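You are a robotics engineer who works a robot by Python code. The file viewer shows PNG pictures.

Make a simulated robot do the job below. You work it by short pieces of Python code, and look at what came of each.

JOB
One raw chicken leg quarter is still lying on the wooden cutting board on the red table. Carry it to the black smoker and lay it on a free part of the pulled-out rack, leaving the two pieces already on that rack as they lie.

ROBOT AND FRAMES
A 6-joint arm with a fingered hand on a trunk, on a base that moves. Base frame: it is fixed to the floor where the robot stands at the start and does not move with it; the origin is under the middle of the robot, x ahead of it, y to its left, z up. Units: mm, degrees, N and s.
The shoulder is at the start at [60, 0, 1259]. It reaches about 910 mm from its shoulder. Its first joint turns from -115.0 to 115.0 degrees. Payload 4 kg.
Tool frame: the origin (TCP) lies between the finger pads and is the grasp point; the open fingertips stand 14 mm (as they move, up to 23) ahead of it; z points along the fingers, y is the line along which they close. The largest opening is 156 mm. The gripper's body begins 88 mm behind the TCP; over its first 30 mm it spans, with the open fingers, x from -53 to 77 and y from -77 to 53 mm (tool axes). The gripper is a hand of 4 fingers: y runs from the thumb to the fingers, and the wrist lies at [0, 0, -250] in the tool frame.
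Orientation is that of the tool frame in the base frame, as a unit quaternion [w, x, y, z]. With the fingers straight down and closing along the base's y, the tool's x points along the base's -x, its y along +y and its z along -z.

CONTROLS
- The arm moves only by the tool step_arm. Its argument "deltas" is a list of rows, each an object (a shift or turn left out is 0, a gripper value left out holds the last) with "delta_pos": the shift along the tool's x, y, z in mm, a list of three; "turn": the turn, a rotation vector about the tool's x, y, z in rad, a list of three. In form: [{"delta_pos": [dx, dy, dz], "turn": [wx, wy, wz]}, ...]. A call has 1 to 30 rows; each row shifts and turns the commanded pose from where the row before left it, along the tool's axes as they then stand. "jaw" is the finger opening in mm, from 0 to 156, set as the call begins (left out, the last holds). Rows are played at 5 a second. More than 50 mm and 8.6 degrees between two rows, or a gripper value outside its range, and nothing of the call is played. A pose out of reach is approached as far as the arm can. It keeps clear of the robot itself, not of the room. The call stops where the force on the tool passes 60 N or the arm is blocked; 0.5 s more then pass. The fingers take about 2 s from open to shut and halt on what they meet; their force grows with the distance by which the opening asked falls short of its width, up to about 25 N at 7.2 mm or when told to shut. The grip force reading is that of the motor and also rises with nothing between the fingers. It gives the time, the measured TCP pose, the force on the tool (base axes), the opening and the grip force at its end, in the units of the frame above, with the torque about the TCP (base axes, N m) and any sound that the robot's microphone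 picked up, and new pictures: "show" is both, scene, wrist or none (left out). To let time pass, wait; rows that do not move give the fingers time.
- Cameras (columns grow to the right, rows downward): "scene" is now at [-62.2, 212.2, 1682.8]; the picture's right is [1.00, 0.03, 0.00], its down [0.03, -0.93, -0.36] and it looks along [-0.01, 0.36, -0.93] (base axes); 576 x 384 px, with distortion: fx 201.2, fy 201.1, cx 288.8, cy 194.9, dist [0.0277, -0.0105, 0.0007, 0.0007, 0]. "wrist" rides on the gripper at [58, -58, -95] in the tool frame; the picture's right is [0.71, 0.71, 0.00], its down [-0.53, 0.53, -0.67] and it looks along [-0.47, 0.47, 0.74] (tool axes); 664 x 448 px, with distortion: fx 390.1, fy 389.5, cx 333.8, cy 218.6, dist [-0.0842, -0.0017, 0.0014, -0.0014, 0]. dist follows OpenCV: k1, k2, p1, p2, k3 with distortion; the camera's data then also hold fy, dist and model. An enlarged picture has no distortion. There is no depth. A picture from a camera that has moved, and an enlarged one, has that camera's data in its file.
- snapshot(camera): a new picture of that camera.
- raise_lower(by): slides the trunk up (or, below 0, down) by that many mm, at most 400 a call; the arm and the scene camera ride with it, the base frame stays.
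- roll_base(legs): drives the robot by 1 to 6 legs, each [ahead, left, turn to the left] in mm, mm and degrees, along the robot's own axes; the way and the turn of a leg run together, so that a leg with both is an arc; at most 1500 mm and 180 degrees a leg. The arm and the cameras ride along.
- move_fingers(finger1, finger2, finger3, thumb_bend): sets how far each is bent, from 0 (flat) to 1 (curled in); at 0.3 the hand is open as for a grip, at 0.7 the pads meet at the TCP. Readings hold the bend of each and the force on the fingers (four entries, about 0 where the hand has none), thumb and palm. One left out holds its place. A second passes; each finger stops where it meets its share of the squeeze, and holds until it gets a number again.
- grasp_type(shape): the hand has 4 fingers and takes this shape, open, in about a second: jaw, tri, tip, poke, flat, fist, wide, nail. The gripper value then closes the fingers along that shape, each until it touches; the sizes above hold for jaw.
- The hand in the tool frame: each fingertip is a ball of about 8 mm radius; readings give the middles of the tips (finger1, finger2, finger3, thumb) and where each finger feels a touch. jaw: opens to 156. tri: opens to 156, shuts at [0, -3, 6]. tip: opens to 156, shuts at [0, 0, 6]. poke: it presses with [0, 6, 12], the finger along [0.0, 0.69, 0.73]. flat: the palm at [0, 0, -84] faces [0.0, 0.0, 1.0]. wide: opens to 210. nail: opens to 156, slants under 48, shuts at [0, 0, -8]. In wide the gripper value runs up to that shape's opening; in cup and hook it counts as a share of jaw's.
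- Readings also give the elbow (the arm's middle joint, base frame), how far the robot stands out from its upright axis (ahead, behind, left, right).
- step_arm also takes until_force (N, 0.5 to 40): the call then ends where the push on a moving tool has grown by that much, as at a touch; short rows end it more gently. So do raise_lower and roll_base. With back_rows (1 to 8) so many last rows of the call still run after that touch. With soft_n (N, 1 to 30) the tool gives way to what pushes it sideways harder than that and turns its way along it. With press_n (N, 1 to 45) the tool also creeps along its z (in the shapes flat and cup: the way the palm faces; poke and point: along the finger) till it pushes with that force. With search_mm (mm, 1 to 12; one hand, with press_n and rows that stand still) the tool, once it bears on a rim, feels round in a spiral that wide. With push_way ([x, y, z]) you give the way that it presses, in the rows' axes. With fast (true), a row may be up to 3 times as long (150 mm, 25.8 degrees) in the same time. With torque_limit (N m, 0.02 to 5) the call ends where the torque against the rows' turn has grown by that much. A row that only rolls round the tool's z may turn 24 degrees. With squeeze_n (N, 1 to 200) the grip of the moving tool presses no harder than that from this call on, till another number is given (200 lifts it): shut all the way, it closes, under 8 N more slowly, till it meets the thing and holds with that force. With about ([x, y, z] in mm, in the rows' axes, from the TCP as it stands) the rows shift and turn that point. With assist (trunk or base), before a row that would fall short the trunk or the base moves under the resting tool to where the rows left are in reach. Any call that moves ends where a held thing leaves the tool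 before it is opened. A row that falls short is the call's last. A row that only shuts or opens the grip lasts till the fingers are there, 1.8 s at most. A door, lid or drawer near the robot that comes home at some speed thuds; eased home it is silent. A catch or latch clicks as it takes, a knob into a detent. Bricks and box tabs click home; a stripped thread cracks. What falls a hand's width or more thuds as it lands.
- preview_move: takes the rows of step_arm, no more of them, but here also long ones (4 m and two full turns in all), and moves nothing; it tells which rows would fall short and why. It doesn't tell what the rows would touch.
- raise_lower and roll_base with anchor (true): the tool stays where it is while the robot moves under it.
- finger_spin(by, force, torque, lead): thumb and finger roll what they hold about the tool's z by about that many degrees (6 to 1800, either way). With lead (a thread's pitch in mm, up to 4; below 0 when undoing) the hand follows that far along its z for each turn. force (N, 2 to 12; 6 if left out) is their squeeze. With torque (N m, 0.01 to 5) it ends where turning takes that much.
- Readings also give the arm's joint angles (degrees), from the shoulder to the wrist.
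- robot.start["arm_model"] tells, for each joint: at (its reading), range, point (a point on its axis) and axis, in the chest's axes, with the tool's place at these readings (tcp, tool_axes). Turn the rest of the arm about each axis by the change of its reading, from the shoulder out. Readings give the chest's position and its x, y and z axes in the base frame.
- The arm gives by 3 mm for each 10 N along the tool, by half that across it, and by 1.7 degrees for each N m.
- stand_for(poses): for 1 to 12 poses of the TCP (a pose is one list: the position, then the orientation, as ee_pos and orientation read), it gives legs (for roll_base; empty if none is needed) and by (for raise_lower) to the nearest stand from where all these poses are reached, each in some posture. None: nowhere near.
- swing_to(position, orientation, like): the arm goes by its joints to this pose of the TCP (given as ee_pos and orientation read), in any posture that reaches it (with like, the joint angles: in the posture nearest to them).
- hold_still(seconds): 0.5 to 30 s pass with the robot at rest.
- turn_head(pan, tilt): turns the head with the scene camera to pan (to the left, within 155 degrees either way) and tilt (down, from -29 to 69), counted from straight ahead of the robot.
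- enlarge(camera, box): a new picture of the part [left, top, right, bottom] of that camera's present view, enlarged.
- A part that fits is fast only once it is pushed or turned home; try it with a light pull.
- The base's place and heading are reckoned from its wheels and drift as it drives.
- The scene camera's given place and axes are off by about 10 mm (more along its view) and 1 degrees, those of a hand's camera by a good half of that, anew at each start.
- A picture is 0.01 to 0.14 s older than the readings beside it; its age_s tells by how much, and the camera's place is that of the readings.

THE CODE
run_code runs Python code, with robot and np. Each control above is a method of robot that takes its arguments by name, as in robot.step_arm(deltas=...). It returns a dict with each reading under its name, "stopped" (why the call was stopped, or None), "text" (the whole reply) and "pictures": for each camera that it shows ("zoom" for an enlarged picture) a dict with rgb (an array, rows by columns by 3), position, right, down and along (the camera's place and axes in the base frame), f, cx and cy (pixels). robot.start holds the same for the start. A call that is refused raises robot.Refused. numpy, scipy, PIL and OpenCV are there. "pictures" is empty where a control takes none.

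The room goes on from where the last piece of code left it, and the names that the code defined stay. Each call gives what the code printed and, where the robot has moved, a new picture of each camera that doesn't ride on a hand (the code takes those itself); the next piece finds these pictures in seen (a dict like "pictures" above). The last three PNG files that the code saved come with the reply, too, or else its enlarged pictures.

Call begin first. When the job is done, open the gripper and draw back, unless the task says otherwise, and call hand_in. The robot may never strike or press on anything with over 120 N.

Request:
begin()

```text
The code runs in /workdir/runs/start0.
time: 0.0
ee_pos: [71.7, 387.3, 1478.8]
orientation: [0.0, 0.0, 1.0, -0.001]
contact_force: [0.6, -0.8, -0.6]
moment: [-0.01, -0.01, -0.01]
finger_gap: 156.0
grip_force: 0.0
shape: jaw
bend: [0.3, 0.3, 0.3, 0.3]
finger forces: [0.1, 0.0, 0.1, 0.1, 0.1, 0.0]
fingertips: [[85.5, 0.5, 5.7], [0.5, 85.2, 6.1], [-86.1, -0.4, 5.3], [-0.6, -86.4, 5.9]]
joint angles: [-88.1, 8.3, 0.0, 58.8, 0.0, 112.9, -1.9]
elbow: [61.5, 81.0, 1559.3]
trunk travel left (down, up): [-814.0, 176.0]
robot x, y, heading: [-0.3, -0.5, -0.1]
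stands out: [318.0, 324.0, 484.0, 372.0]
chest position: [0.2, 0.5, 1258.4]
chest axes: [[1.0, 0.0, 0.0001], [0.0, 1.0, 0.0], [-0.0001, 0.0, 1.0]]
head pan, tilt: [91.9, 68.8]
at 0 s; pictures: scene
```

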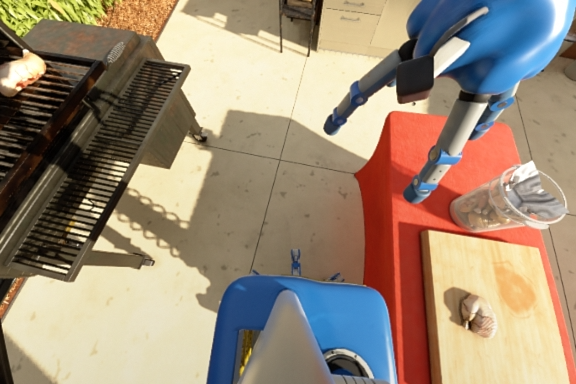

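```python
import numpy as np
from PIL import Image
s=robot.start
for k,v in s.items():
    if k!='pictures': print(k,v)
for k,v in s['pictures'].items():
    print(k,{a:b for a,b in v.items() if a!='rgb'})
r=robot.snapshot(camera='wrist')
print(r['text'])
Image.fromarray(r['pictures']['wrist']['rgb']).save('w.png')
Image.fromarray(s['pictures']['scene']['rgb']).resize((1152,768),Image.LANCZOS).save('s.png')
```

```text
stopped None
text time: 0.0
ee_pos: [71.7, 387.3, 1478.8]
orientation: [0.0, 0.0, 1.0, -0.001]
contact_force: [0.6, -0.8, -0.6]
moment: [-0.01, -0.01, -0.01]
finger_gap: 156.0
grip_force: 0.0
shape: jaw
bend: [0.3, 0.3, 0.3, 0.3]
finger forces: [0.1, 0.0, 0.1, 0.1, 0.1, 0.0]
fingertips: [[85.5, 0.5, 5.7], [0.5, 85.2, 6.1], [-86.1, -0.4, 5.3], [-0.6, -86.4, 5.9]]
joint angles: [-88.1, 8.3, 0.0, 58.8, 0.0, 112.9, -1.9]
elbow: [61.5, 81.0, 1559.3]
trunk travel left (down, up): [-814.0, 176.0]
robot x, y, heading: [-0.3, -0.5, -0.1]
stands out: [318.0, 324.0, 484.0, 372.0]
chest position: [0.2, 0.5, 1258.4]
chest axes: [[1.0, 0.0, 0.0001], [0.0, 1.0, 0.0], [-0.0001, 0.0, 1.0]]
head pan, tilt: [91.9, 68.8]
time 0.0
ee_pos [71.7, 387.3, 1478.8]
orientation [0.0, 0.0, 1.0, -0.001]
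contact_force [0.6, -0.8, -0.6]
moment [-0.01, -0.01, -0.01]
finger_gap 156.0
grip_force 0.0
shape jaw
bend [0.3, 0.3, 0.3, 0.3]
finger forces [0.1, 0.0, 0.1, 0.1, 0.1, 0.0]
fingertips [[85.5, 0.5, 5.7], [0.5, 85.2, 6.1], [-86.1, -0.4, 5.3], [-0.6, -86.4, 5.9]]
joint angles [-88.1, 8.3, 0.0, 58.8, 0.0, 112.9, -1.9]
elbow [61.5, 81.0, 1559.3]
trunk travel left (down, up) [-814.0, 176.0]
robot x, y, heading [-0.3, -0.5, -0.1]
stands out [318.0, 324.0, 484.0, 372.0]
chest position [0.2, 0.5, 1258.4]
chest axes [[1.0, 0.0, 0.0001], [0.0, 1.0, 0.0], [-0.0001, 0.0, 1.0]]
head pan, tilt [91.9, 68.8]
arm_model {'at': [-88.14, 8.33, 0.0, 58.82, 0.0, 112.86, -1.87], 'range': [[-112.0, 112.0], [-18.0, 155.0], [0.0, 0.0], [2.0, 147.0], [-164.0, 164.0], [-115.0, 115.0], [-172.0, 172.0]], 'point': [[60.1, 0.0, -100.0], [60.1, 0.0, 0.0], [60.6, 13.5, 92.1], [62.8, 81.0, 301.6], [65.7, 170.0, 378.8], [72.8, 389.0, 471.2], [72.8, 389.0, 401.2]], 'axis': [[-0.0001, 0.0, -1.0], [-0.9995, 0.0325, 0.0001], [0.0, 0.0, 0.0], [-0.9995, 0.0325, 0.0001], [0.03, 0.921, 0.3884], [-0.9995, 0.0325, 0.0001], [-0.0001, 0.0, -1.0]], 'slides': [False, False, False, False, False, False, False], 'tcp': [72.8, 389.0, 220.8], 'tool_axes': [[-1.0, -0.0002, 0.0001], [-0.0002, 1.0, 0.0], [-0.0001, 0.0, -1.0]]}
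scene {'position': array([ -62.2,  212.2, 1682.8]), 'right': array([9.994e-01, 3.360e-02, 1.000e-04]), 'down': array([ 0.0314, -0.9315, -0.3624]), 'along': array([-0.0121,  0.3622, -0.932 ]), 'f': 201.2, 'cx': 288.8, 'cy': 194.9, 'fy': 201.1, 'dist': array([ 0.0277, -0.0105,  0.0007,  0.0007,  0.    ]), 'model': 'radial', 'age_s': 0.048}
wrist {'position': array([  14. ,  332.1, 1575.1]), 'right': array([-7.065e-01,  7.077e-01,  6.000e-04]), 'down': array([0.5259, 0.5245, 0.6695]), 'along': array([ 0.4736,  0.4734, -0.7427]), 'f': 390.1, 'cx': 333.8, 'cy': 218.6, 'fy': 389.5, 'dist': array([-0.0842, -0.0017,  0.0014, -0.0014,  0.    ]), 'model': 'radial', 'age_s': 0.053}
taken
at 0 s; pictures: w.png, s.png
```

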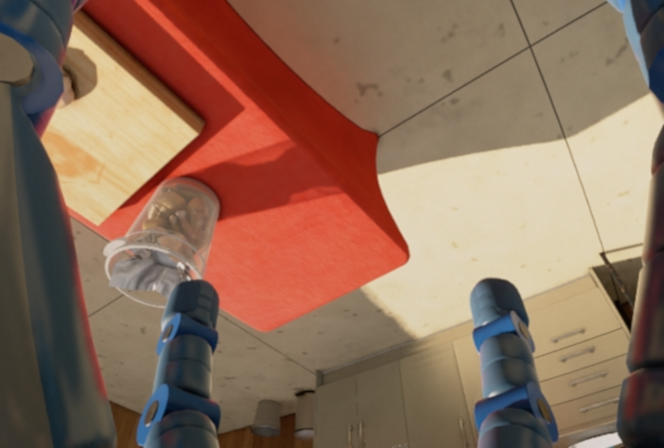

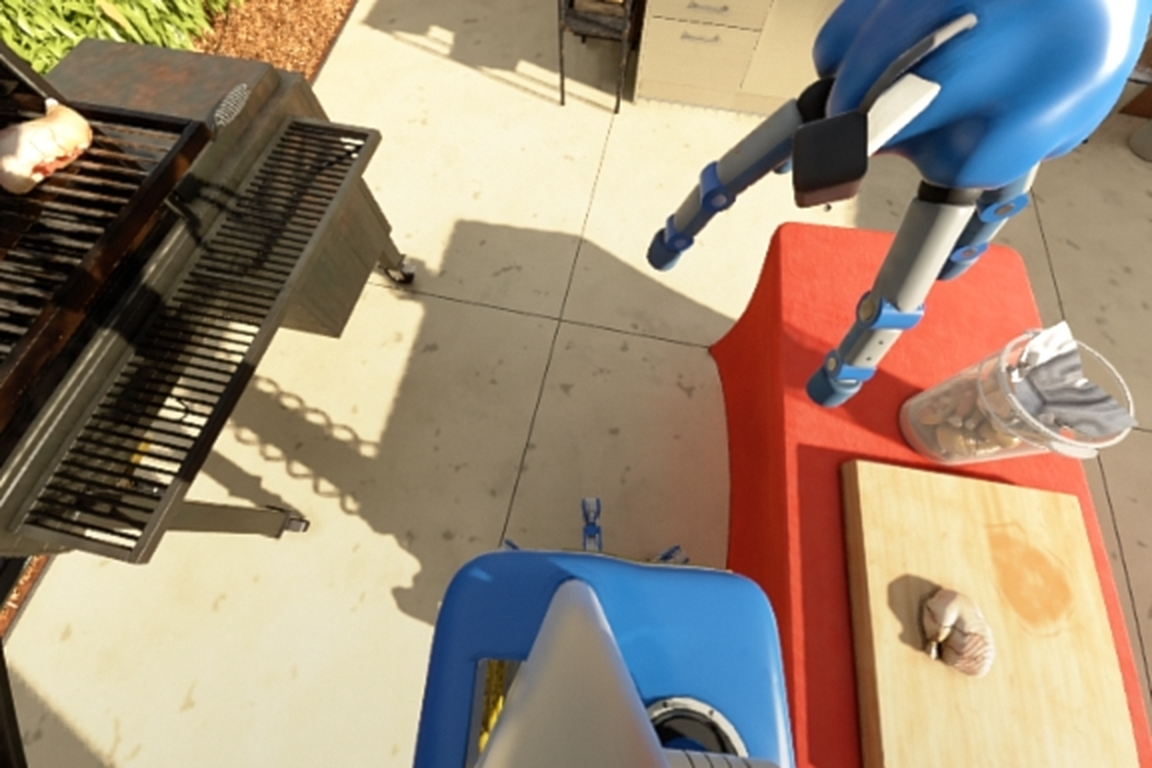

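```python
import cv2
from scipy.spatial.transform import Rotation as Rot
P={}
def save(p,name,scale=2):
    im=Image.fromarray(p['rgb'])
    if scale!=1: im=im.resize((int(im.width*scale),int(im.height*scale)),Image.LANCZOS)
    im.save(name)
def ray(p,u,v):
    fx=p['f']; fy=p.get('fy',fx)
    K=np.array([[fx,0,p['cx']],[0,fy,p['cy']],[0,0,1.]])
    d=p.get('dist',None)
    if d is None: d=np.zeros(5)
    xy=cv2.undistortPointsIter(np.array([[[u,v]]],float),K,np.array(d,float),None,None,(cv2.TERM_CRITERIA_COUNT|cv2.TERM_CRITERIA_EPS,100,1e-9))[0,0]
    r=xy[0]*np.array(p['right'])+xy[1]*np.array(p['down'])+np.array(p['along'])
    return np.array(p['position'],float), r/np.linalg.norm(r)
def onz(p,u,v,z):
    o,r=ray(p,u,v); return o+r*(z-o[2])/r[2]
def proj(p,X):
    X=np.atleast_2d(np.array(X,float))-np.array(p['position'])
    c=np.stack([X@np.array(p['right']),X@np.array(p['down']),X@np.array(p['along'])],1)
    fx=p['f']; fy=p.get('fy',fx)
    K=np.array([[fx,0,p['cx']],[0,fy,p['cy']],[0,0,1.]])
    d=p.get('dist',None)
    if d is None: d=np.zeros(5)
    return cv2.projectPoints(c,np.zeros(3),np.zeros(3),K,np.array(d,float))[0][:,0]
def tri(obs):
    A=np.zeros((3,3));b=np.zeros(3);R=[]
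    for p,u,v in obs:
        o,r=ray(p,u,v);M=np.eye(3)-np.outer(r,r);A+=M;b+=M@o;R.append((o,M))
    X=np.linalg.solve(A,b)
    return X,[round(float(np.linalg.norm(M@(X-o))),1) for o,M in R]
P['s0']=s['pictures']['scene'];P['w0']=r['pictures']['wrist']
r=robot.turn_head(pan=20,tilt=55);P['s1']=r['pictures']['scene'];save(P['s1'],'a.png');print(r['text'])
r=robot.turn_head(pan=150,tilt=45);P['s2']=r['pictures']['scene'];save(P['s2'],'b.png')
r=robot.turn_head(pan=-150,tilt=45);P['s3']=r['pictures']['scene'];save(P['s3'],'c.png')
for k in ['s1','s2','s3']: print({a:b for a,b in P[k].items() if a in('position','along')})
```

```text
time: 1.8
ee_pos: [71.9, 387.4, 1478.8]
orientation: [0.0, 0.0, 1.0, -0.001]
contact_force: [-0.4, -0.2, 0.3]
moment: [0.04, 0.03, 0.0]
finger_gap: 156.0
grip_force: 0.2
shape: jaw
bend: [0.3, 0.3, 0.3, 0.3]
finger forces: [0.0, 0.1, 0.0, 0.1, 0.0, 0.1]
fingertips: [[85.5, 0.5, 5.7], [0.5, 85.2, 6.1], [-86.1, -0.4, 5.3], [-0.6, -86.4, 5.9]]
joint angles: [-88.1, 8.3, 0.0, 58.8, 0.0, 112.9, -1.9]
elbow: [61.5, 81.0, 1559.3]
trunk travel left (down, up): [-814.0, 176.0]
robot x, y, heading: [-0.3, -0.5, -0.1]
stands out: [318.0, 324.0, 484.0, 372.0]
chest position: [0.3, 0.5, 1258.4]
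chest axes: [[1.0, 0.0, 0.0], [0.0, 1.0, 0.0], [0.0, 0.0, 1.0]]
head pan, tilt: [20.1, 55.0]
{'position': array([  15.8,  178.6, 1699.9]), 'along': array([ 0.5386,  0.1969, -0.8192])}
{'position': array([-139.7,  197. , 1715.1]), 'along': array([-0.6119,  0.3543, -0.7071])}
{'position': array([-139.7,  105. , 1715. ]), 'along': array([-0.612 , -0.3527, -0.7079])}
at 9 s; pictures: scene, a.png, b.png, c.png
```

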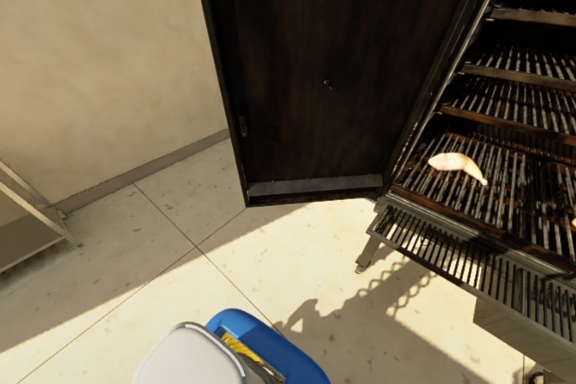

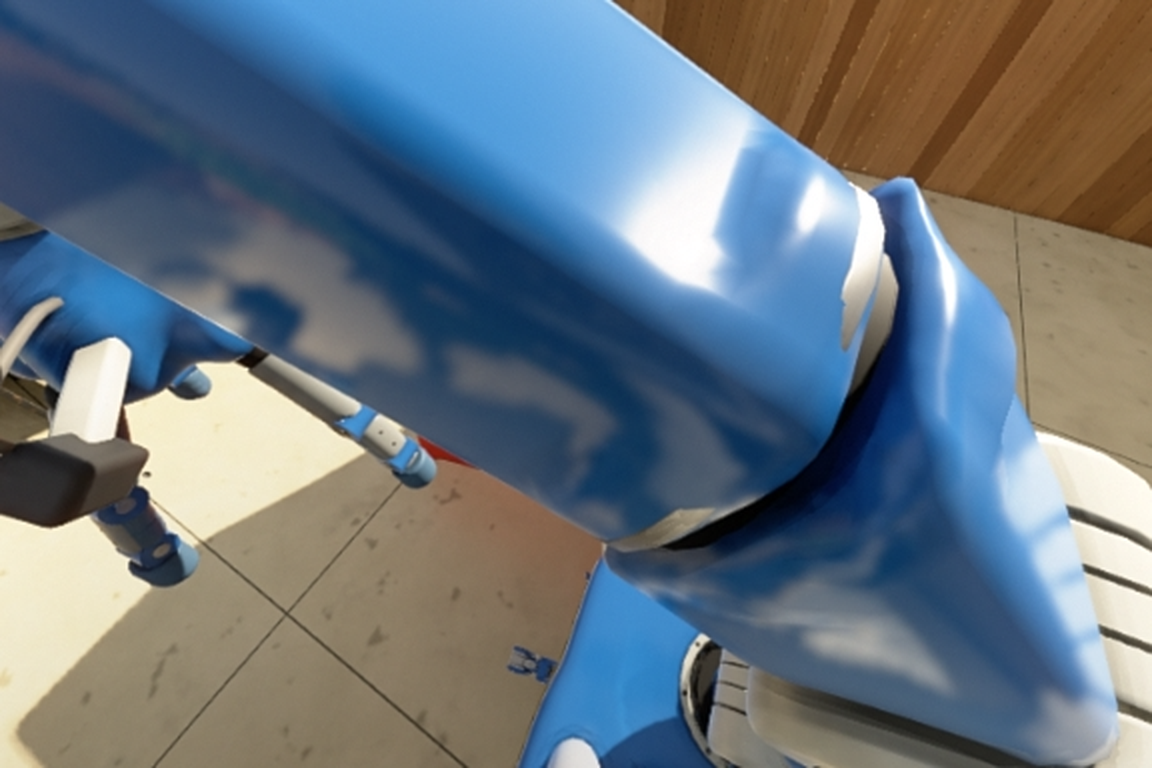

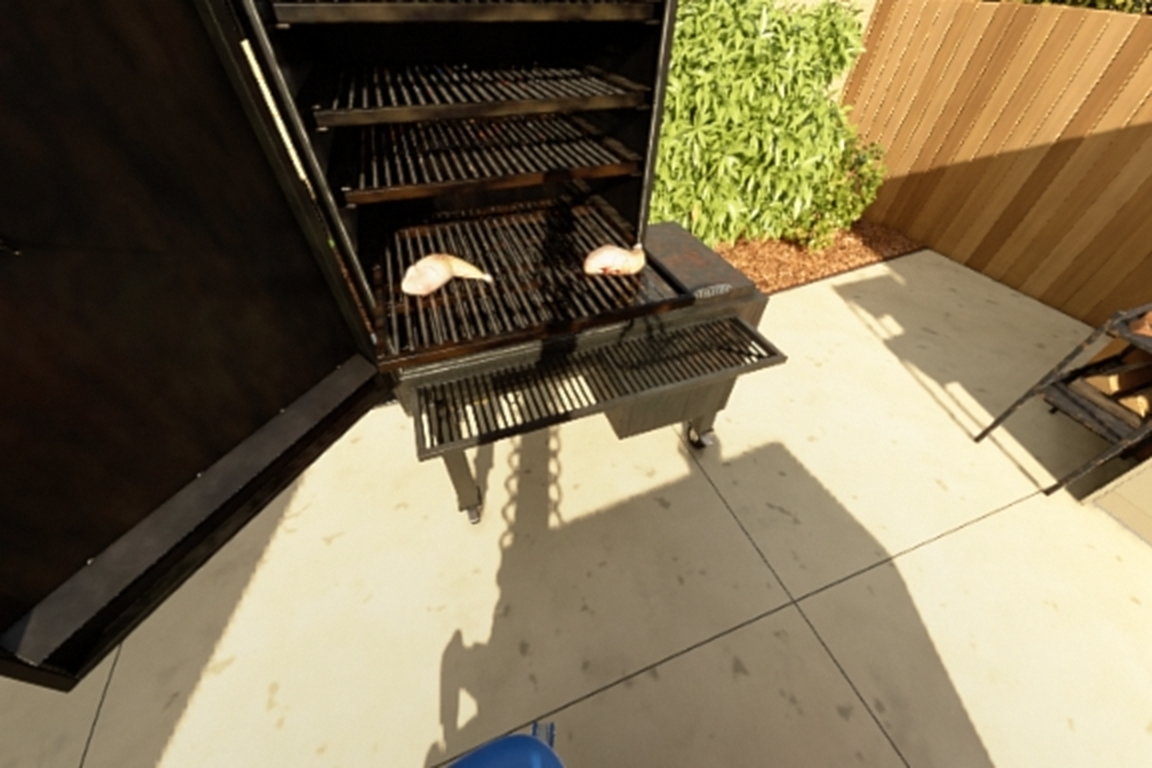

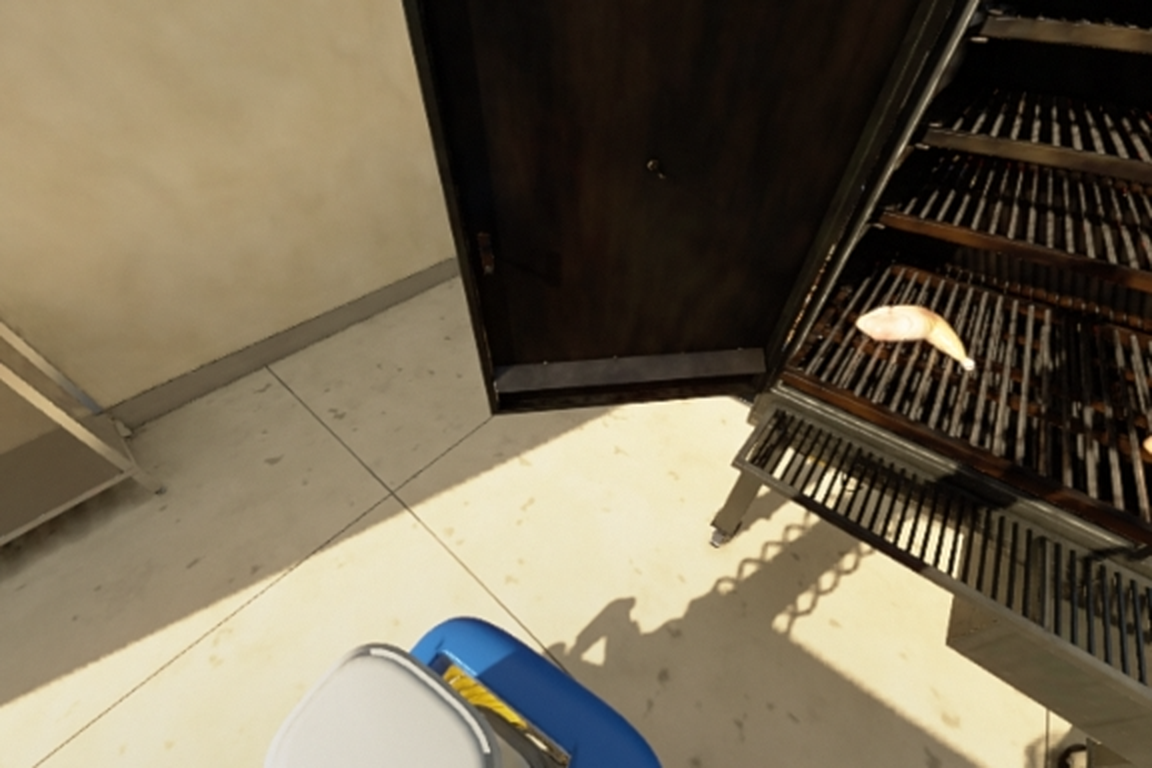

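```python
r=robot.turn_head(pan=155,tilt=45);P['s4']=r['pictures']['scene']
z=robot.enlarge(camera='scene',box=[170,70,410,230]);P['z4']=z['pictures']['zoom'];save(P['z4'],'a.png',1.5)
print({a:b for a,b in P['z4'].items() if a!='rgb'},P['z4']['rgb'].shape)
r=robot.turn_head(pan=85,tilt=69);P['s5']=r['pictures']['scene'];save(P['s5'],'b.png')
z=robot.enlarge(camera='scene',box=[410,260,530,360]);P['z5']=z['pictures']['zoom'];save(P['z5'],'c.png',1.5)
print(P['z5']['rgb'].shape)
```

```text
{'position': array([-143.2,  190.2, 1715.1]), 'right': array([0.427 , 0.9043, 0.    ]), 'down': array([ 0.6395, -0.3019, -0.707 ]), 'along': array([-0.6393,  0.3019, -0.7072]), 'f': 485.6, 'cx': 285.5, 'cy': 299.2, 'age_s': 0.054} (384, 576, 3)
(384, 576, 3)
at 15 s; pictures: scene, a.png, b.png, c.png
```

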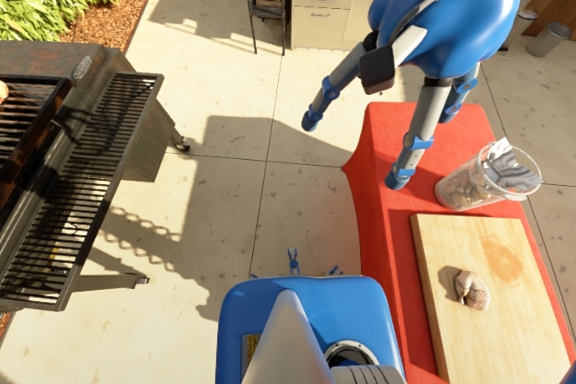

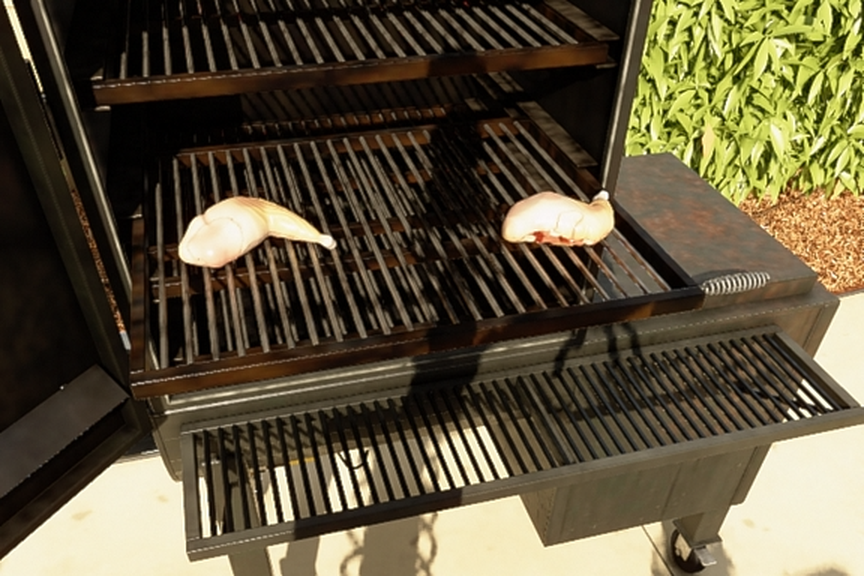

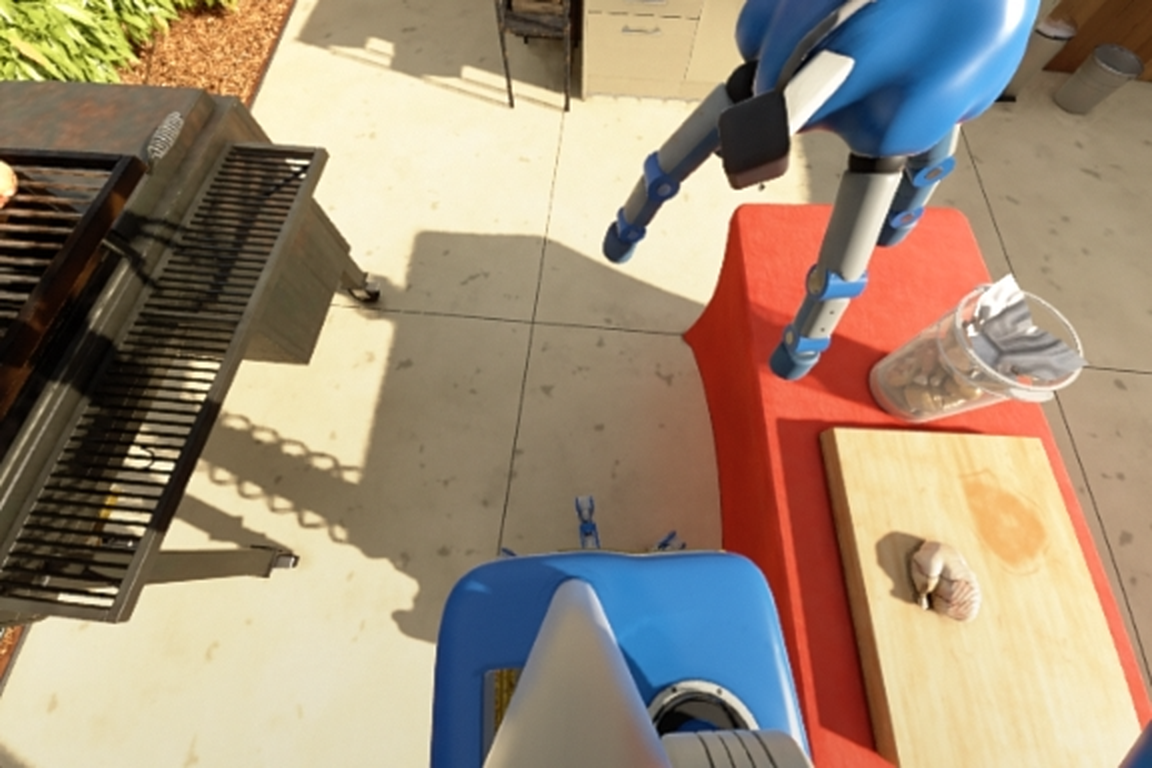

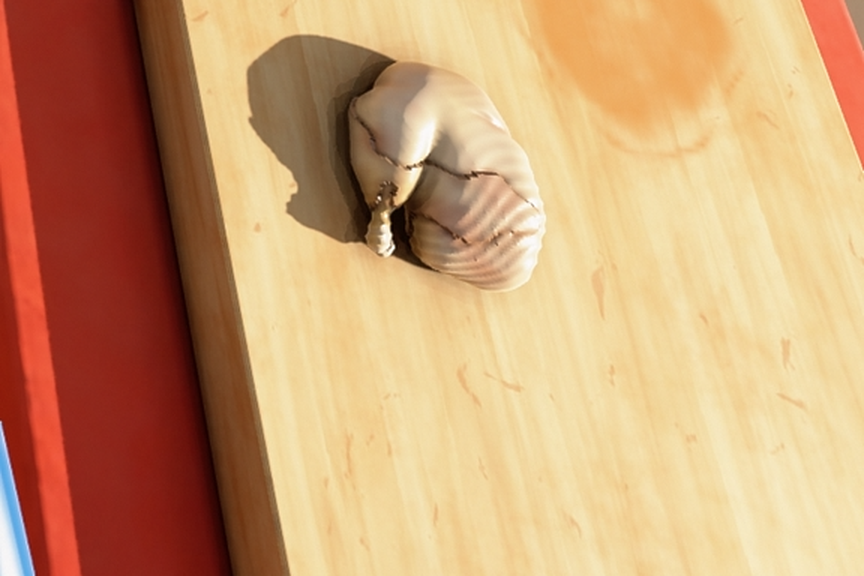

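```python
print(tri([(P['s0'],428,230.5),(P['w0'],204,121),(P['s5'],417,214)]))
print(tri([(P['s0'],539,247.5),(P['w0'],98,224),(P['s5'],520,218.5)]))
print('table corner',tri([(P['s0'],391,112),(P['w0'],408,259)]))
for z in (750,800,850,900): print(z,onz(P['s5'],473,290,z),onz(P['s0'],478,315,z))
# smoker
print('bone tip',tri([(P['s2'],245,139),(P['s3'],484.5,182.5)]))
print('shelf corner',tri([(P['s2'],209.5,229.5),(P['s3'],366.5,232),(P['s0'],72,281),(P['s5'],64,310)]))
print('shelf corner2',tri([(P['s2'],393,179),(P['s0'],190,66),(P['s5'],163.5,75)]))
print('rack corner2',tri([(P['s2'],347,147.5),(P['s0'],103,61),(P['s5'],72,78)]))
print('rack corner1',tri([(P['s2'],189,181),(P['s3'],391,185)]))
print('door corner',tri([(P['s2'],36,345),(P['s3'],246.5,207)]))
```

```text
(array([524.61569191, 412.16172884, 804.15846163]), [9.4, 20.1, 11.0])
(array([1143.09172261,  377.96924654,  667.99717554]), [2.8, 6.5, 4.0])
table corner (array([  19.82249222,  342.41366198, 1556.55547018]), [6.2, 6.2])
750 [698.50096371  87.57431044 750.        ] [693.51556425  88.73505571 750.        ]
800 [658.12784172  94.24378351 800.        ] [653.0076545   95.35303086 800.        ]
850 [617.75471974 100.91325658 850.        ] [612.49974475 101.971006   850.        ]
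900 [577.38159776 107.58272964 900.        ] [571.99183501 108.58898115 900.        ]
bone tip (array([-1018.35905545,   458.08952539,  1203.7408738 ]), [6.3, 6.3])
shelf corner (array([-860.62774049,  156.79961473,  858.01373788]), [9.2, 11.8, 8.0, 6.4])
shelf corner2 (array([-676.82556615, 1318.06405466,  846.68902724]), [12.6, 5.6, 7.1])
rack corner2 (array([-804.16038475,  954.06764639, 1130.57207656]), [9.9, 5.0, 6.8])
rack corner1 (array([-842.54245179,  158.16050119, 1193.72395644]), [6.5, 6.5])
door corner (array([-651.93328208, -449.97245641,  905.45119333]), [4.1, 4.1])
at 15 s; pictures: none, as the robot has not moved
```

```python
def q2R(q): return Rot.from_quat([q[1],q[2],q[3],q[0]]).as_matrix()
def R2q(R):
    q=Rot.from_matrix(R).as_quat(); return [float(q[3]),float(q[0]),float(q[1]),float(q[2])]
last=r
def brief(r):
    print({k:r.get(k) for k in ['time','stopped','ee_pos','orientation','contact_force','moment','finger_gap','grip_force','bend','finger forces','joint angles','elbow','robot x, y, heading']})
    for l in r['text'].split('\n'):
        if any(w in l.lower() for w in ['sound','heard','touch','short','slip']): print('  >>',l)
def state():
    global last
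    last=robot.hold_still(seconds=0.5); return last
def rows_to(p0,R0,p1,R1,step=40,ang=7):
    p0=np.array(p0,float);p1=np.array(p1,float)
    rv=Rot.from_matrix(R0.T@R1).as_rotvec()
    n=int(max(1,np.ceil(np.linalg.norm(p1-p0)/step),np.ceil(np.degrees(np.linalg.norm(rv))/ang)))
    rows=[];R=R0.copy()
    for i in range(n):
        rows.append({'delta_pos':[float(x) for x in R.T@((p1-p0)/n)],'turn':[float(x) for x in rv/n]})
        R=R@Rot.from_rotvec(rv/n).as_matrix()
    return rows
def goto(p,R=None,step=40,ang=7,preview=False,**kw):
    global last
    p0=last['ee_pos'];R0=q2R(last['orientation'])
    if R is None:R=R0
    rows=rows_to(p0,R0,p,R,step,ang)
    if preview:
        o=robot.preview_move(deltas=rows[:30]);print(len(rows),o['text']);return o
    for i in range(0,len(rows),30):
        last=robot.step_arm(deltas=rows[i:i+30],**kw)
        if last['stopped']:break
    brief(last);return last
Rdown=np.diag([-1.,1,-1])
def Rz(a): return Rot.from_euler('z',a,degrees=True).as_matrix()
def Rx(a): return Rot.from_euler('x',a,degrees=True).as_matrix()
def Ry(a): return Rot.from_euler('y',a,degrees=True).as_matrix()
state()
for uv in [(400,62),(500,292),(350,110),(546,215),(380,255)]:
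    print(uv,onz(P['z5'],uv[0]/1.5,uv[1]/1.5,840))
goto([480,-20,1200],Rdown,preview=True)
```

```text
(400, 62) [622.08874191 167.87421069 840.        ]
(500, 292) [631.21733771  30.29473321 840.        ]
(350, 110) [577.18232782 141.70201877 840.        ]
(546, 215) [679.36978286  70.01389884 840.        ]
(380, 255) [563.77527875  56.93216027 840.        ]
17 would fall short: row 8 (row 8: joint 2 at its end (1 is at the shoulder); short by 37.0 mm and 0.0 degrees; another posture of the arm reaches the last pose; with assist the robot looks for a place from which the rows are in reach)
fingertips at the last pose, as now bent (base frame): [[395.0, -18.0, 1194.0], [481.0, 68.0, 1194.0], [567.0, -18.0, 1194.0], [481.0, -104.0, 1194.0]]
at 16 s; pictures: scene
```

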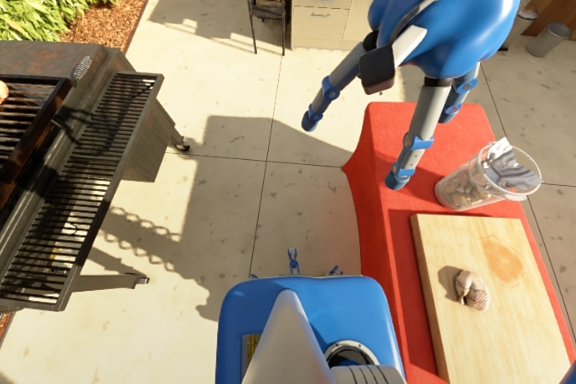

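```python
o=goto([400,330,1400],Rdown,preview=True)
if 'would fall short' not in o['text']:
    goto([400,330,1400],Rdown)
    o=goto([500,-20,1200],Rdown,preview=True)
    if 'would fall short' not in o['text']:
        goto([500,-20,1200],Rdown,show='wrist');P['w1']=last['pictures']['wrist'];save(P['w1'],'a.png',1.5)
```

```text
9 every row is in reach
fingertips at the last pose, as now bent (base frame): [[315.0, 331.0, 1394.0], [401.0, 418.0, 1394.0], [487.0, 332.0, 1394.0], [401.0, 246.0, 1394.0]]
{'time': 18.0, 'stopped': None, 'ee_pos': [401.0, 332.0, 1401.0], 'orientation': [-0.001, -0.001, 1.0, -0.001], 'contact_force': [0.0, -0.2, -0.1], 'moment': [0.0, -0.01, 0.0], 'finger_gap': 156.0, 'grip_force': 0.1, 'bend': [0.3, 0.3, 0.3, 0.3], 'finger forces': [0.1, 0.0, 0.1, 0.1, 0.1, 0.0], 'joint angles': [-44.1, 20.9, 0.0, 55.9, 0.1, 103.2, -45.9], 'elbow': [162.6, 102.4, 1535.6], 'robot x, y, heading': [-0.4, -0.5, -0.1]}
11 every row is in reach
fingertips at the last pose, as now bent (base frame): [[414.0, -20.0, 1192.0], [500.0, 66.0, 1192.0], [586.0, -20.0, 1192.0], [500.0, -106.0, 1192.0]]
{'time': 20.8, 'stopped': None, 'ee_pos': [500.5, -22.0, 1198.5], 'orientation': [-0.001, 0.0, 1.0, 0.0], 'contact_force': [0.7, 0.8, -0.6], 'moment': [-0.01, -0.03, -0.02], 'finger_gap': 156.0, 'grip_force': 0.1, 'bend': [0.3, 0.3, 0.3, 0.3], 'finger forces': [0.0, 0.0, 0.0, 0.0, 0.0, 0.0], 'joint angles': [2.9, 13.0, 0.0, 100.1, 0.1, 67.0, -93.0], 'elbow': [164.5, -5.8, 1549.9], 'robot x, y, heading': [-0.3, -0.5, -0.1]}
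at 21 s; pictures: scene, a.png
```

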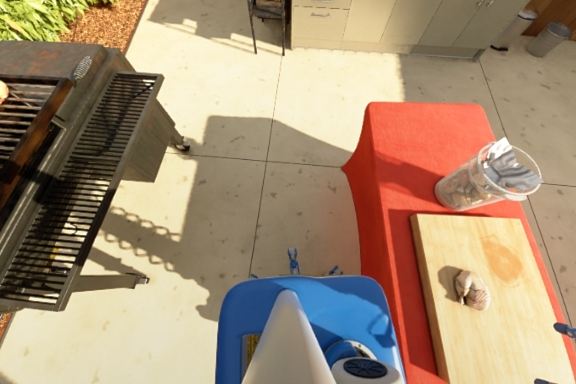

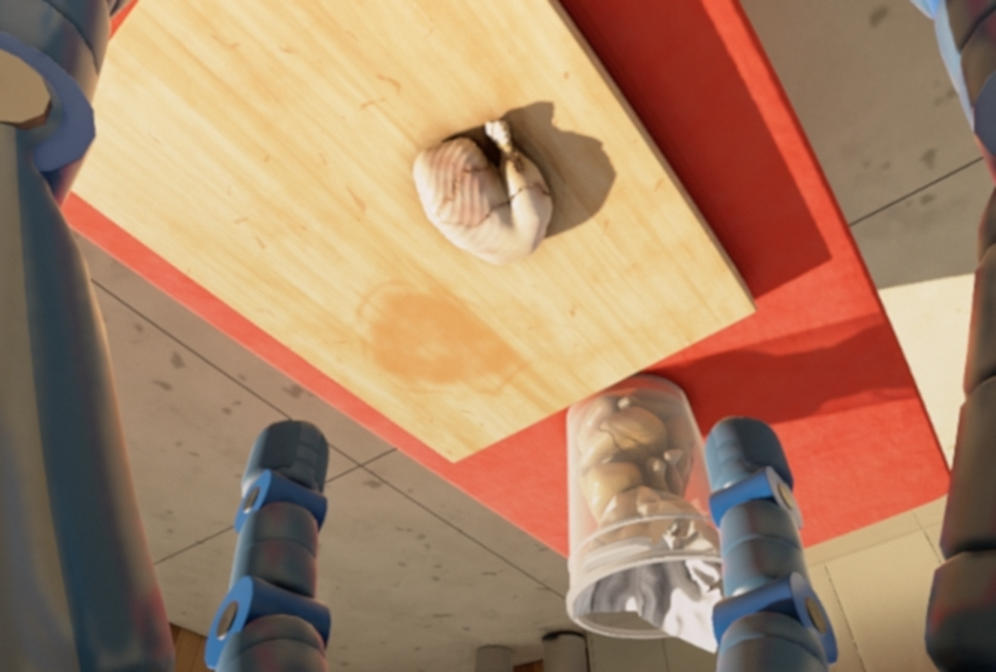

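```python
print(tri([(P['s5'],417,214),(P['w1'],756/1.5,311/1.5)]))
print(tri([(P['s5'],520,218.5),(P['w1'],453/1.5,462/1.5)]))
print('bone',tri([(P['z5'],381/1.5,245/1.5),(P['w1'],495/1.5,128/1.5)]))
goto([540,20,1080],Rdown,show='wrist');P['w2']=last['pictures']['wrist'];save(P['w2'],'a.png',1.5)
goto([690,20,1080],Rz(90)@Rdown,preview=True)
goto([540,170,1080],Rz(-90)@Rdown,preview=True)
```

```text
(array([531.08181357, 409.34998936, 814.02666014]), [0.1, 0.1])
(array([963.15057615, 352.58862941, 819.41937005]), [2.6, 2.6])
bone (array([585.33018685,  59.60947135, 817.46777328]), [2.2, 2.2])
{'time': 22.0, 'stopped': None, 'ee_pos': [539.3, 21.6, 1080.9], 'orientation': [-0.001, 0.0, 1.0, -0.001], 'contact_force': [-0.5, -0.5, 0.4], 'moment': [-0.01, -0.04, -0.04], 'finger_gap': 156.0, 'grip_force': 0.1, 'bend': [0.3, 0.3, 0.3, 0.3], 'finger forces': [0.0, 0.0, 0.1, 0.1, 0.1, 0.0], 'joint angles': [-2.7, 28.5, 0.0, 98.7, -0.1, 52.9, -87.3], 'elbow': [239.9, 9.9, 1513.0], 'robot x, y, heading': [-0.4, -0.5, -0.1]}
13 would fall short: row 13 (row 13: joint 6 at its end (1 is at the shoulder); short by 8.0 mm and 5.0 degrees; no clear posture reaches the last pose from here; it does with the base 71.0 mm ahead and -71.0 to the left; it does with the tool turned by [-11.0, -11.0, 0.0] degrees about the base axes; with assist the robot looks for a place from which the rows are in reach)
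fingertips at the last pose, as now bent (base frame): [[691.0, -65.0, 1073.0], [605.0, 21.0, 1073.0], [691.0, 107.0, 1074.0], [777.0, 20.0, 1074.0]]
13 every row is in reach
fingertips at the last pose, as now bent (base frame): [[541.0, 257.0, 1074.0], [627.0, 171.0, 1074.0], [541.0, 85.0, 1073.0], [455.0, 171.0, 1073.0]]
at 22 s; pictures: scene, a.png
```

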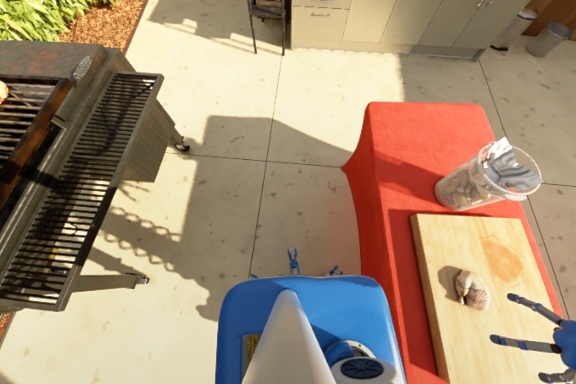

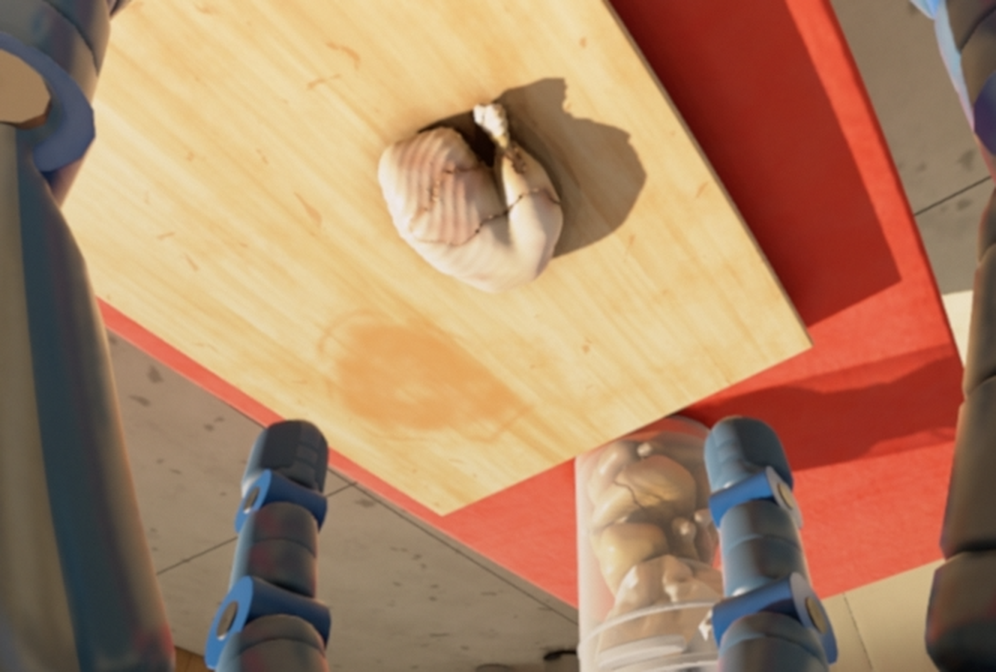

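```python
goto([560,170,1080],Rz(-90)@Rdown,show='wrist');P['w3']=last['pictures']['wrist'];save(P['w3'],'a.png',1.5)
```

```text
{'time': 25.3, 'stopped': None, 'ee_pos': [560.1, 170.8, 1078.3], 'orientation': [0.0, 0.708, 0.706, 0.004], 'contact_force': [0.9, 0.4, -0.1], 'moment': [0.04, -0.02, 0.02], 'finger_gap': 156.0, 'grip_force': 0.1, 'bend': [0.3, 0.3, 0.3, 0.3], 'finger forces': [0.0, 0.0, 0.1, 0.1, 0.0, 0.1], 'joint angles': [-18.7, 36.4, 0.0, 86.2, 0.3, 57.0, 18.6], 'elbow': [264.4, 67.9, 1491.0], 'robot x, y, heading': [-0.3, -0.5, -0.1]}
at 25 s; pictures: scene, a.png
```

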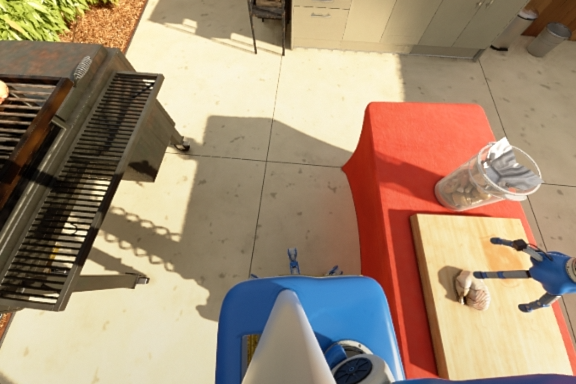

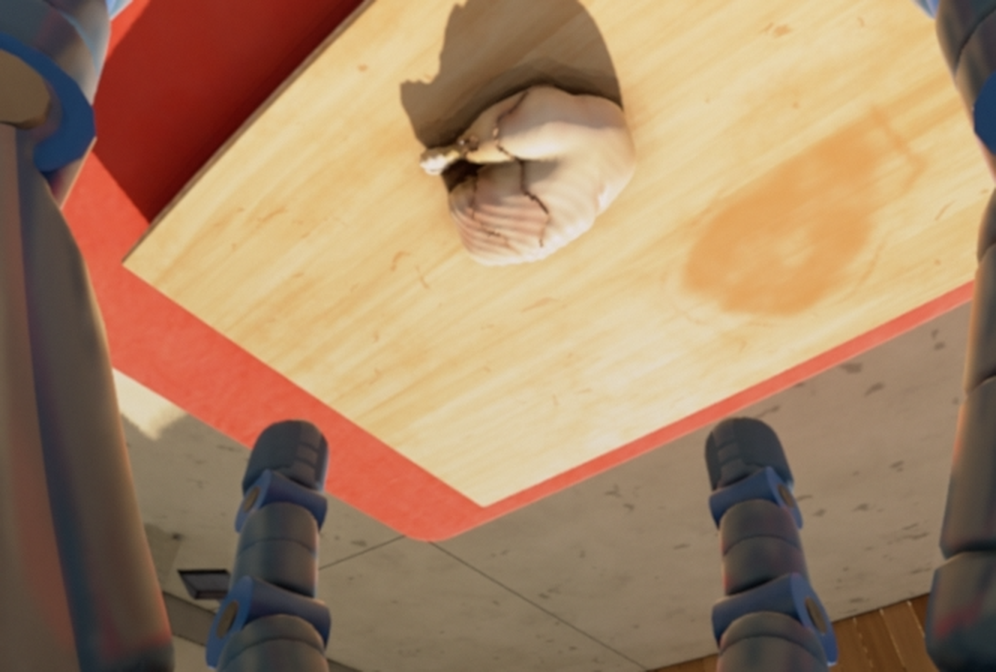

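```python
def T(*a,sc=1.5): return tri([(P[k],u/sc,v/sc) for k,u,v in a])
print('bone',T(('w2',487,113),('w3',430,162),('w1',495,128)))
print('crease',T(('w2',508,210),('w3',520,160)))
print('crack',T(('w2',480,224),('w3',523,193)))
print('mark',T(('w2',310,207),('w3',540,303),('w1',355,200)))
print('mark2',T(('w2',348,50),('w3',397,258),('w1',392,82)))
print('corner',T(('w1',756,311),('w2',812,347)),T(('w1',453,462),('w2',442,516)))
def ortho(p,z,x0,x1,y0,y1,res=0.5):
    xs=np.arange(x0,x1,res);ys=np.arange(y1,y0,-res)
    X,Y=np.meshgrid(xs,ys);pts=np.stack([X.ravel(),Y.ravel(),np.full(X.size,z)],1)
    uv=proj(p,pts).reshape(X.shape+(2,)).astype(np.float32)
    im=cv2.remap(np.ascontiguousarray(p['rgb']),uv[...,0],uv[...,1],cv2.INTER_CUBIC)
    return im
def grid(im,x0,x1,y0,y1,res,st=50):
    im=im.copy()
    for x in range(int(np.ceil(x0/st)*st),int(x1),st):
        u=int((x-x0)/res);cv2.line(im,(u,0),(u,im.shape[0]),(0,200,255),1);cv2.putText(im,str(x),(u+2,12),0,0.4,(0,0,255),1)
    for y in range(int(np.ceil(y0/st)*st),int(y1),st):
        v=int((y1-y)/res);cv2.line(im,(0,v),(im.shape[1],v),(0,200,255),1);cv2.putText(im,str(y),(2,v-2),0,0.4,(0,0,255),1)
    return im
B=(510,750,-20,220)
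ims=[grid(ortho(P[k],840,*B),*B,0.5) for k in ['w1','w2','w3','z5']]
Image.fromarray(np.vstack([np.hstack(ims[:2]),np.hstack(ims[2:])])).save('a.png')
```

```text
bone (array([595.63957382,  65.4404174 , 796.92958319]), [2.4, 3.9, 3.0])
crease (array([631.20872018, 117.2910431 , 818.91550237]), [3.6, 3.6])
crack (array([646.26266196, 106.11455942, 831.31581195]), [2.4, 2.4])
mark (array([753.45987901,  24.13303642, 778.92641124]), [3.4, 5.4, 3.2])
mark2 (array([633.63778211, -24.03920678, 782.18748038]), [3.7, 5.4, 3.8])
corner (array([535.67330986, 430.52014451, 793.64756999]), [0.8, 0.8]) (array([969.74868526, 355.56914378, 817.27517677]), [1.0, 1.0])
at 25 s; pictures: a.png
```

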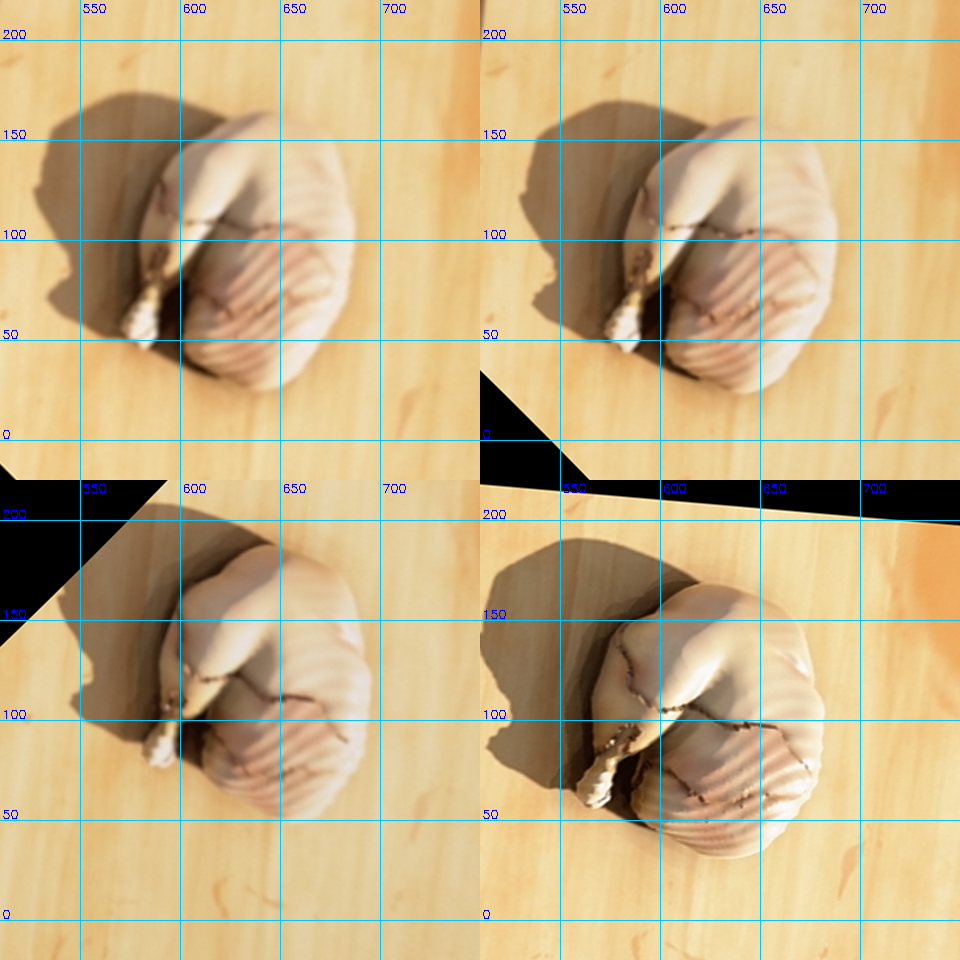

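```python
B=(480,1000,-250,450)
ims=[ortho(P[k],790,*B,res=1.0) for k in ['w1','w2','w3']]
Image.fromarray(np.hstack([grid(i,*B,1.0,100) for i in ims])).save('a.png')
for k in ['w1','w2','w3']: print(k,P[k]['position'],P[k]['along'])
```

```text
w1 [ 442.4  -78.7 1296.2] [ 0.4706  0.4737 -0.7444]
w2 [ 481.9  -36.1 1178.4] [ 0.4716  0.4722 -0.7447]
w3 [ 502.8  227.3 1175.5] [ 0.4756 -0.4683 -0.7447]
at 25 s; pictures: a.png
```

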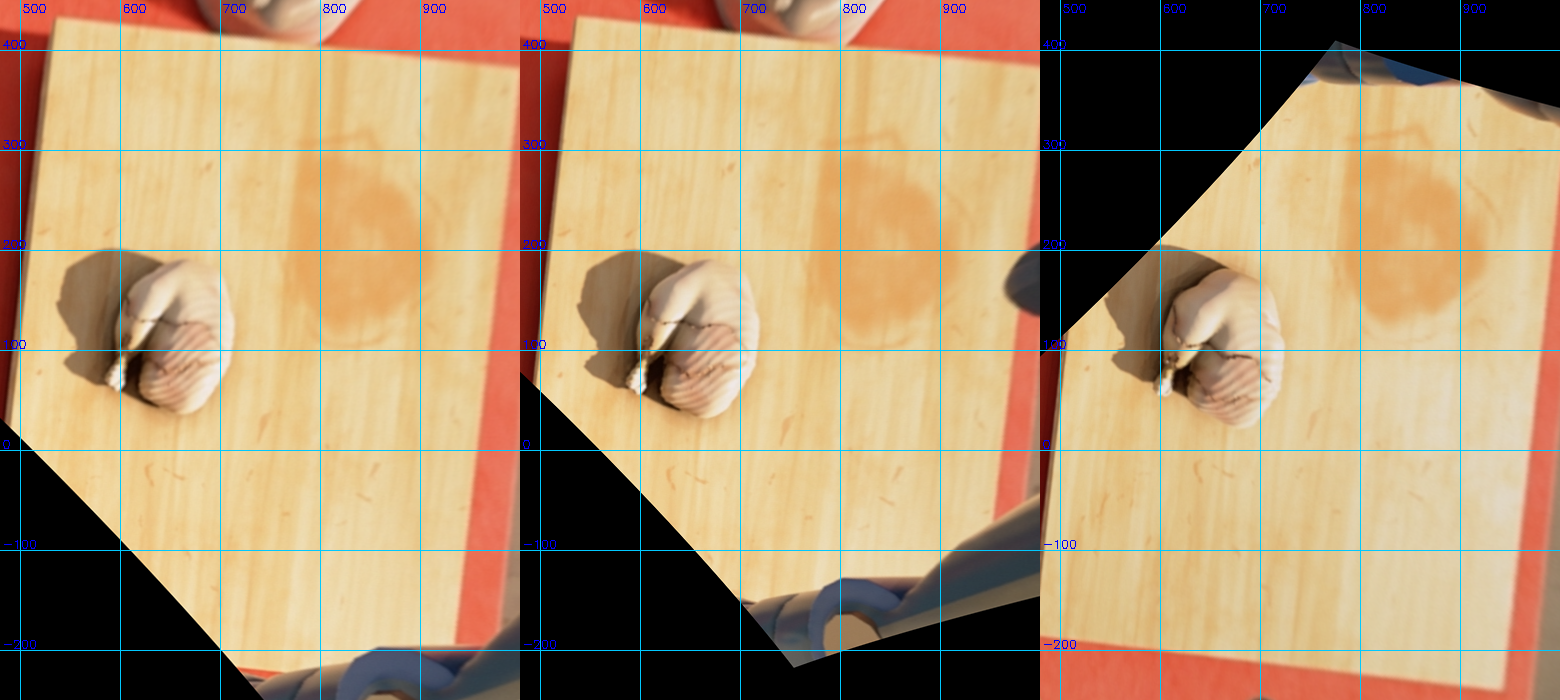

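```python
from scipy.optimize import least_squares
def hp(im):
    g=im[...,2].astype(np.float32); return cv2.GaussianBlur(g,(0,0),1.0)-cv2.GaussianBlur(g,(0,0),6)
H=[hp(i) for i in ims]
feat=[(635,-22),(747,23),(745,-38),(848,-52),(852,25),(685,280),(860,315),(920,240),(790,312),(562,86),(705,-35),(533,215),(820,110)]
obs=[]
for x,y in feat:
    u=int(x-B[0]);v=int(B[3]-y);h=20
    t=H[1][v-h:v+h+1,u-h:u+h+1];o=[('w2',proj(P['w2'],[x,y,790])[0])]
    for j,k in ((0,'w1'),(2,'w3')):
        S=16;w=H[j][v-h-S:v+h+S+1,u-h-S:u+h+S+1]
        if w.shape!=(2*(h+S)+1,)*2: continue
        m=cv2.matchTemplate(w,t,cv2.TM_CCOEFF_NORMED);_,mx,_,l=cv2.minMaxLoc(m)
        print((x,y),k,round(mx,2),l[0]-S,S-l[1])
        if mx>0.6:o.append((k,proj(P[k],[x+l[0]-S,y-(l[1]-S),790])[0]))
    if len(o)>1:obs.append(o)
def corr(p,a):
    C=np.stack([p['right'],p['down'],p['along']],1);q=dict(p)
    C2=C@Rot.from_rotvec(np.radians(a[:3])).as_matrix()
    q['position']=np.array(p['position'])+C@a[3:6];q['right'],q['down'],q['along']=C2.T
    return q
def res(a):
    out=[]
    for o in obs:
        X=np.array([onz(corr(P[k],a),uv[0],uv[1],a[6]) for k,uv in o]);out+=list((X-X.mean(0))[:,:2].ravel()/0.8)
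    return np.array(out+list(a[:3]/0.5)+list(a[3:6]/5))
f=least_squares(res,[0,0,0,0,0,0,790.]);print(f.x,np.std(f.fun),np.sqrt(np.diag(np.linalg.inv(f.jac.T@f.jac))))
aw=f.x[:6]
def TC(*a,sc=1.5): return tri([(corr(P[k],aw),u/sc,v/sc) for k,u,v in a])
print('bone',TC(('w2',487,113),('w3',430,162),('w1',495,128)))
print('crease',TC(('w2',508,210),('w3',520,160)))
print('crack',TC(('w2',480,224),('w3',523,193)))
B2=(530,770,-10,230)
im2=[grid(ortho(corr(P[k],aw),f.x[6]+25,*B2),*B2,0.5) for k in ['w1','w2','w3']]
Image.fromarray(np.hstack(im2)).save('a.png')
```

```text
(635, -22) w1 0.97 -1 3
(635, -22) w3 0.98 7 7
(747, 23) w1 0.98 -2 4
(747, 23) w3 0.97 7 6
(745, -38) w1 0.97 -2 4
(745, -38) w3 0.96 8 6
(848, -52) w1 0.98 -3 4
(848, -52) w3 0.87 9 5
(852, 25) w1 0.98 -3 4
(852, 25) w3 0.87 7 4
(685, 280) w1 0.98 -2 1
(685, 280) w3 0.35 -14 16
(860, 315) w1 0.97 -4 0
(860, 315) w3 0.97 6 5
(920, 240) w1 0.97 -5 1
(920, 240) w3 0.96 7 5
(790, 312) w1 0.98 -4 0
(790, 312) w3 0.98 6 5
(562, 86) w1 0.99 -1 3
(562, 86) w3 0.97 7 6
(705, -35) w1 0.99 -2 4
(705, -35) w3 0.97 7 6
(533, 215) w1 0.98 0 2
(533, 215) w3 0.14 16 -14
(820, 110) w1 0.98 -3 2
(820, 110) w3 0.83 7 6
[ 3.06456817e-01 -1.13657802e+00  7.54061965e-01  1.50144415e+00
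  1.06462824e+01  9.04959482e+00  8.05372705e+02] 0.6439111979130425 [0.08551208 0.18562861 0.27888424 1.13237031 3.50303623 3.87076472
 5.51191173]
bone (array([598.32013788,  63.67408171, 819.51263106]), [0.5, 0.0, 0.5])
crease (array([631.33230123, 112.26576344, 841.11912494]), [1.0, 1.0])
crack (array([645.10551325, 101.52148146, 852.98723947]), [0.1, 0.1])
at 25 s; pictures: a.png
```

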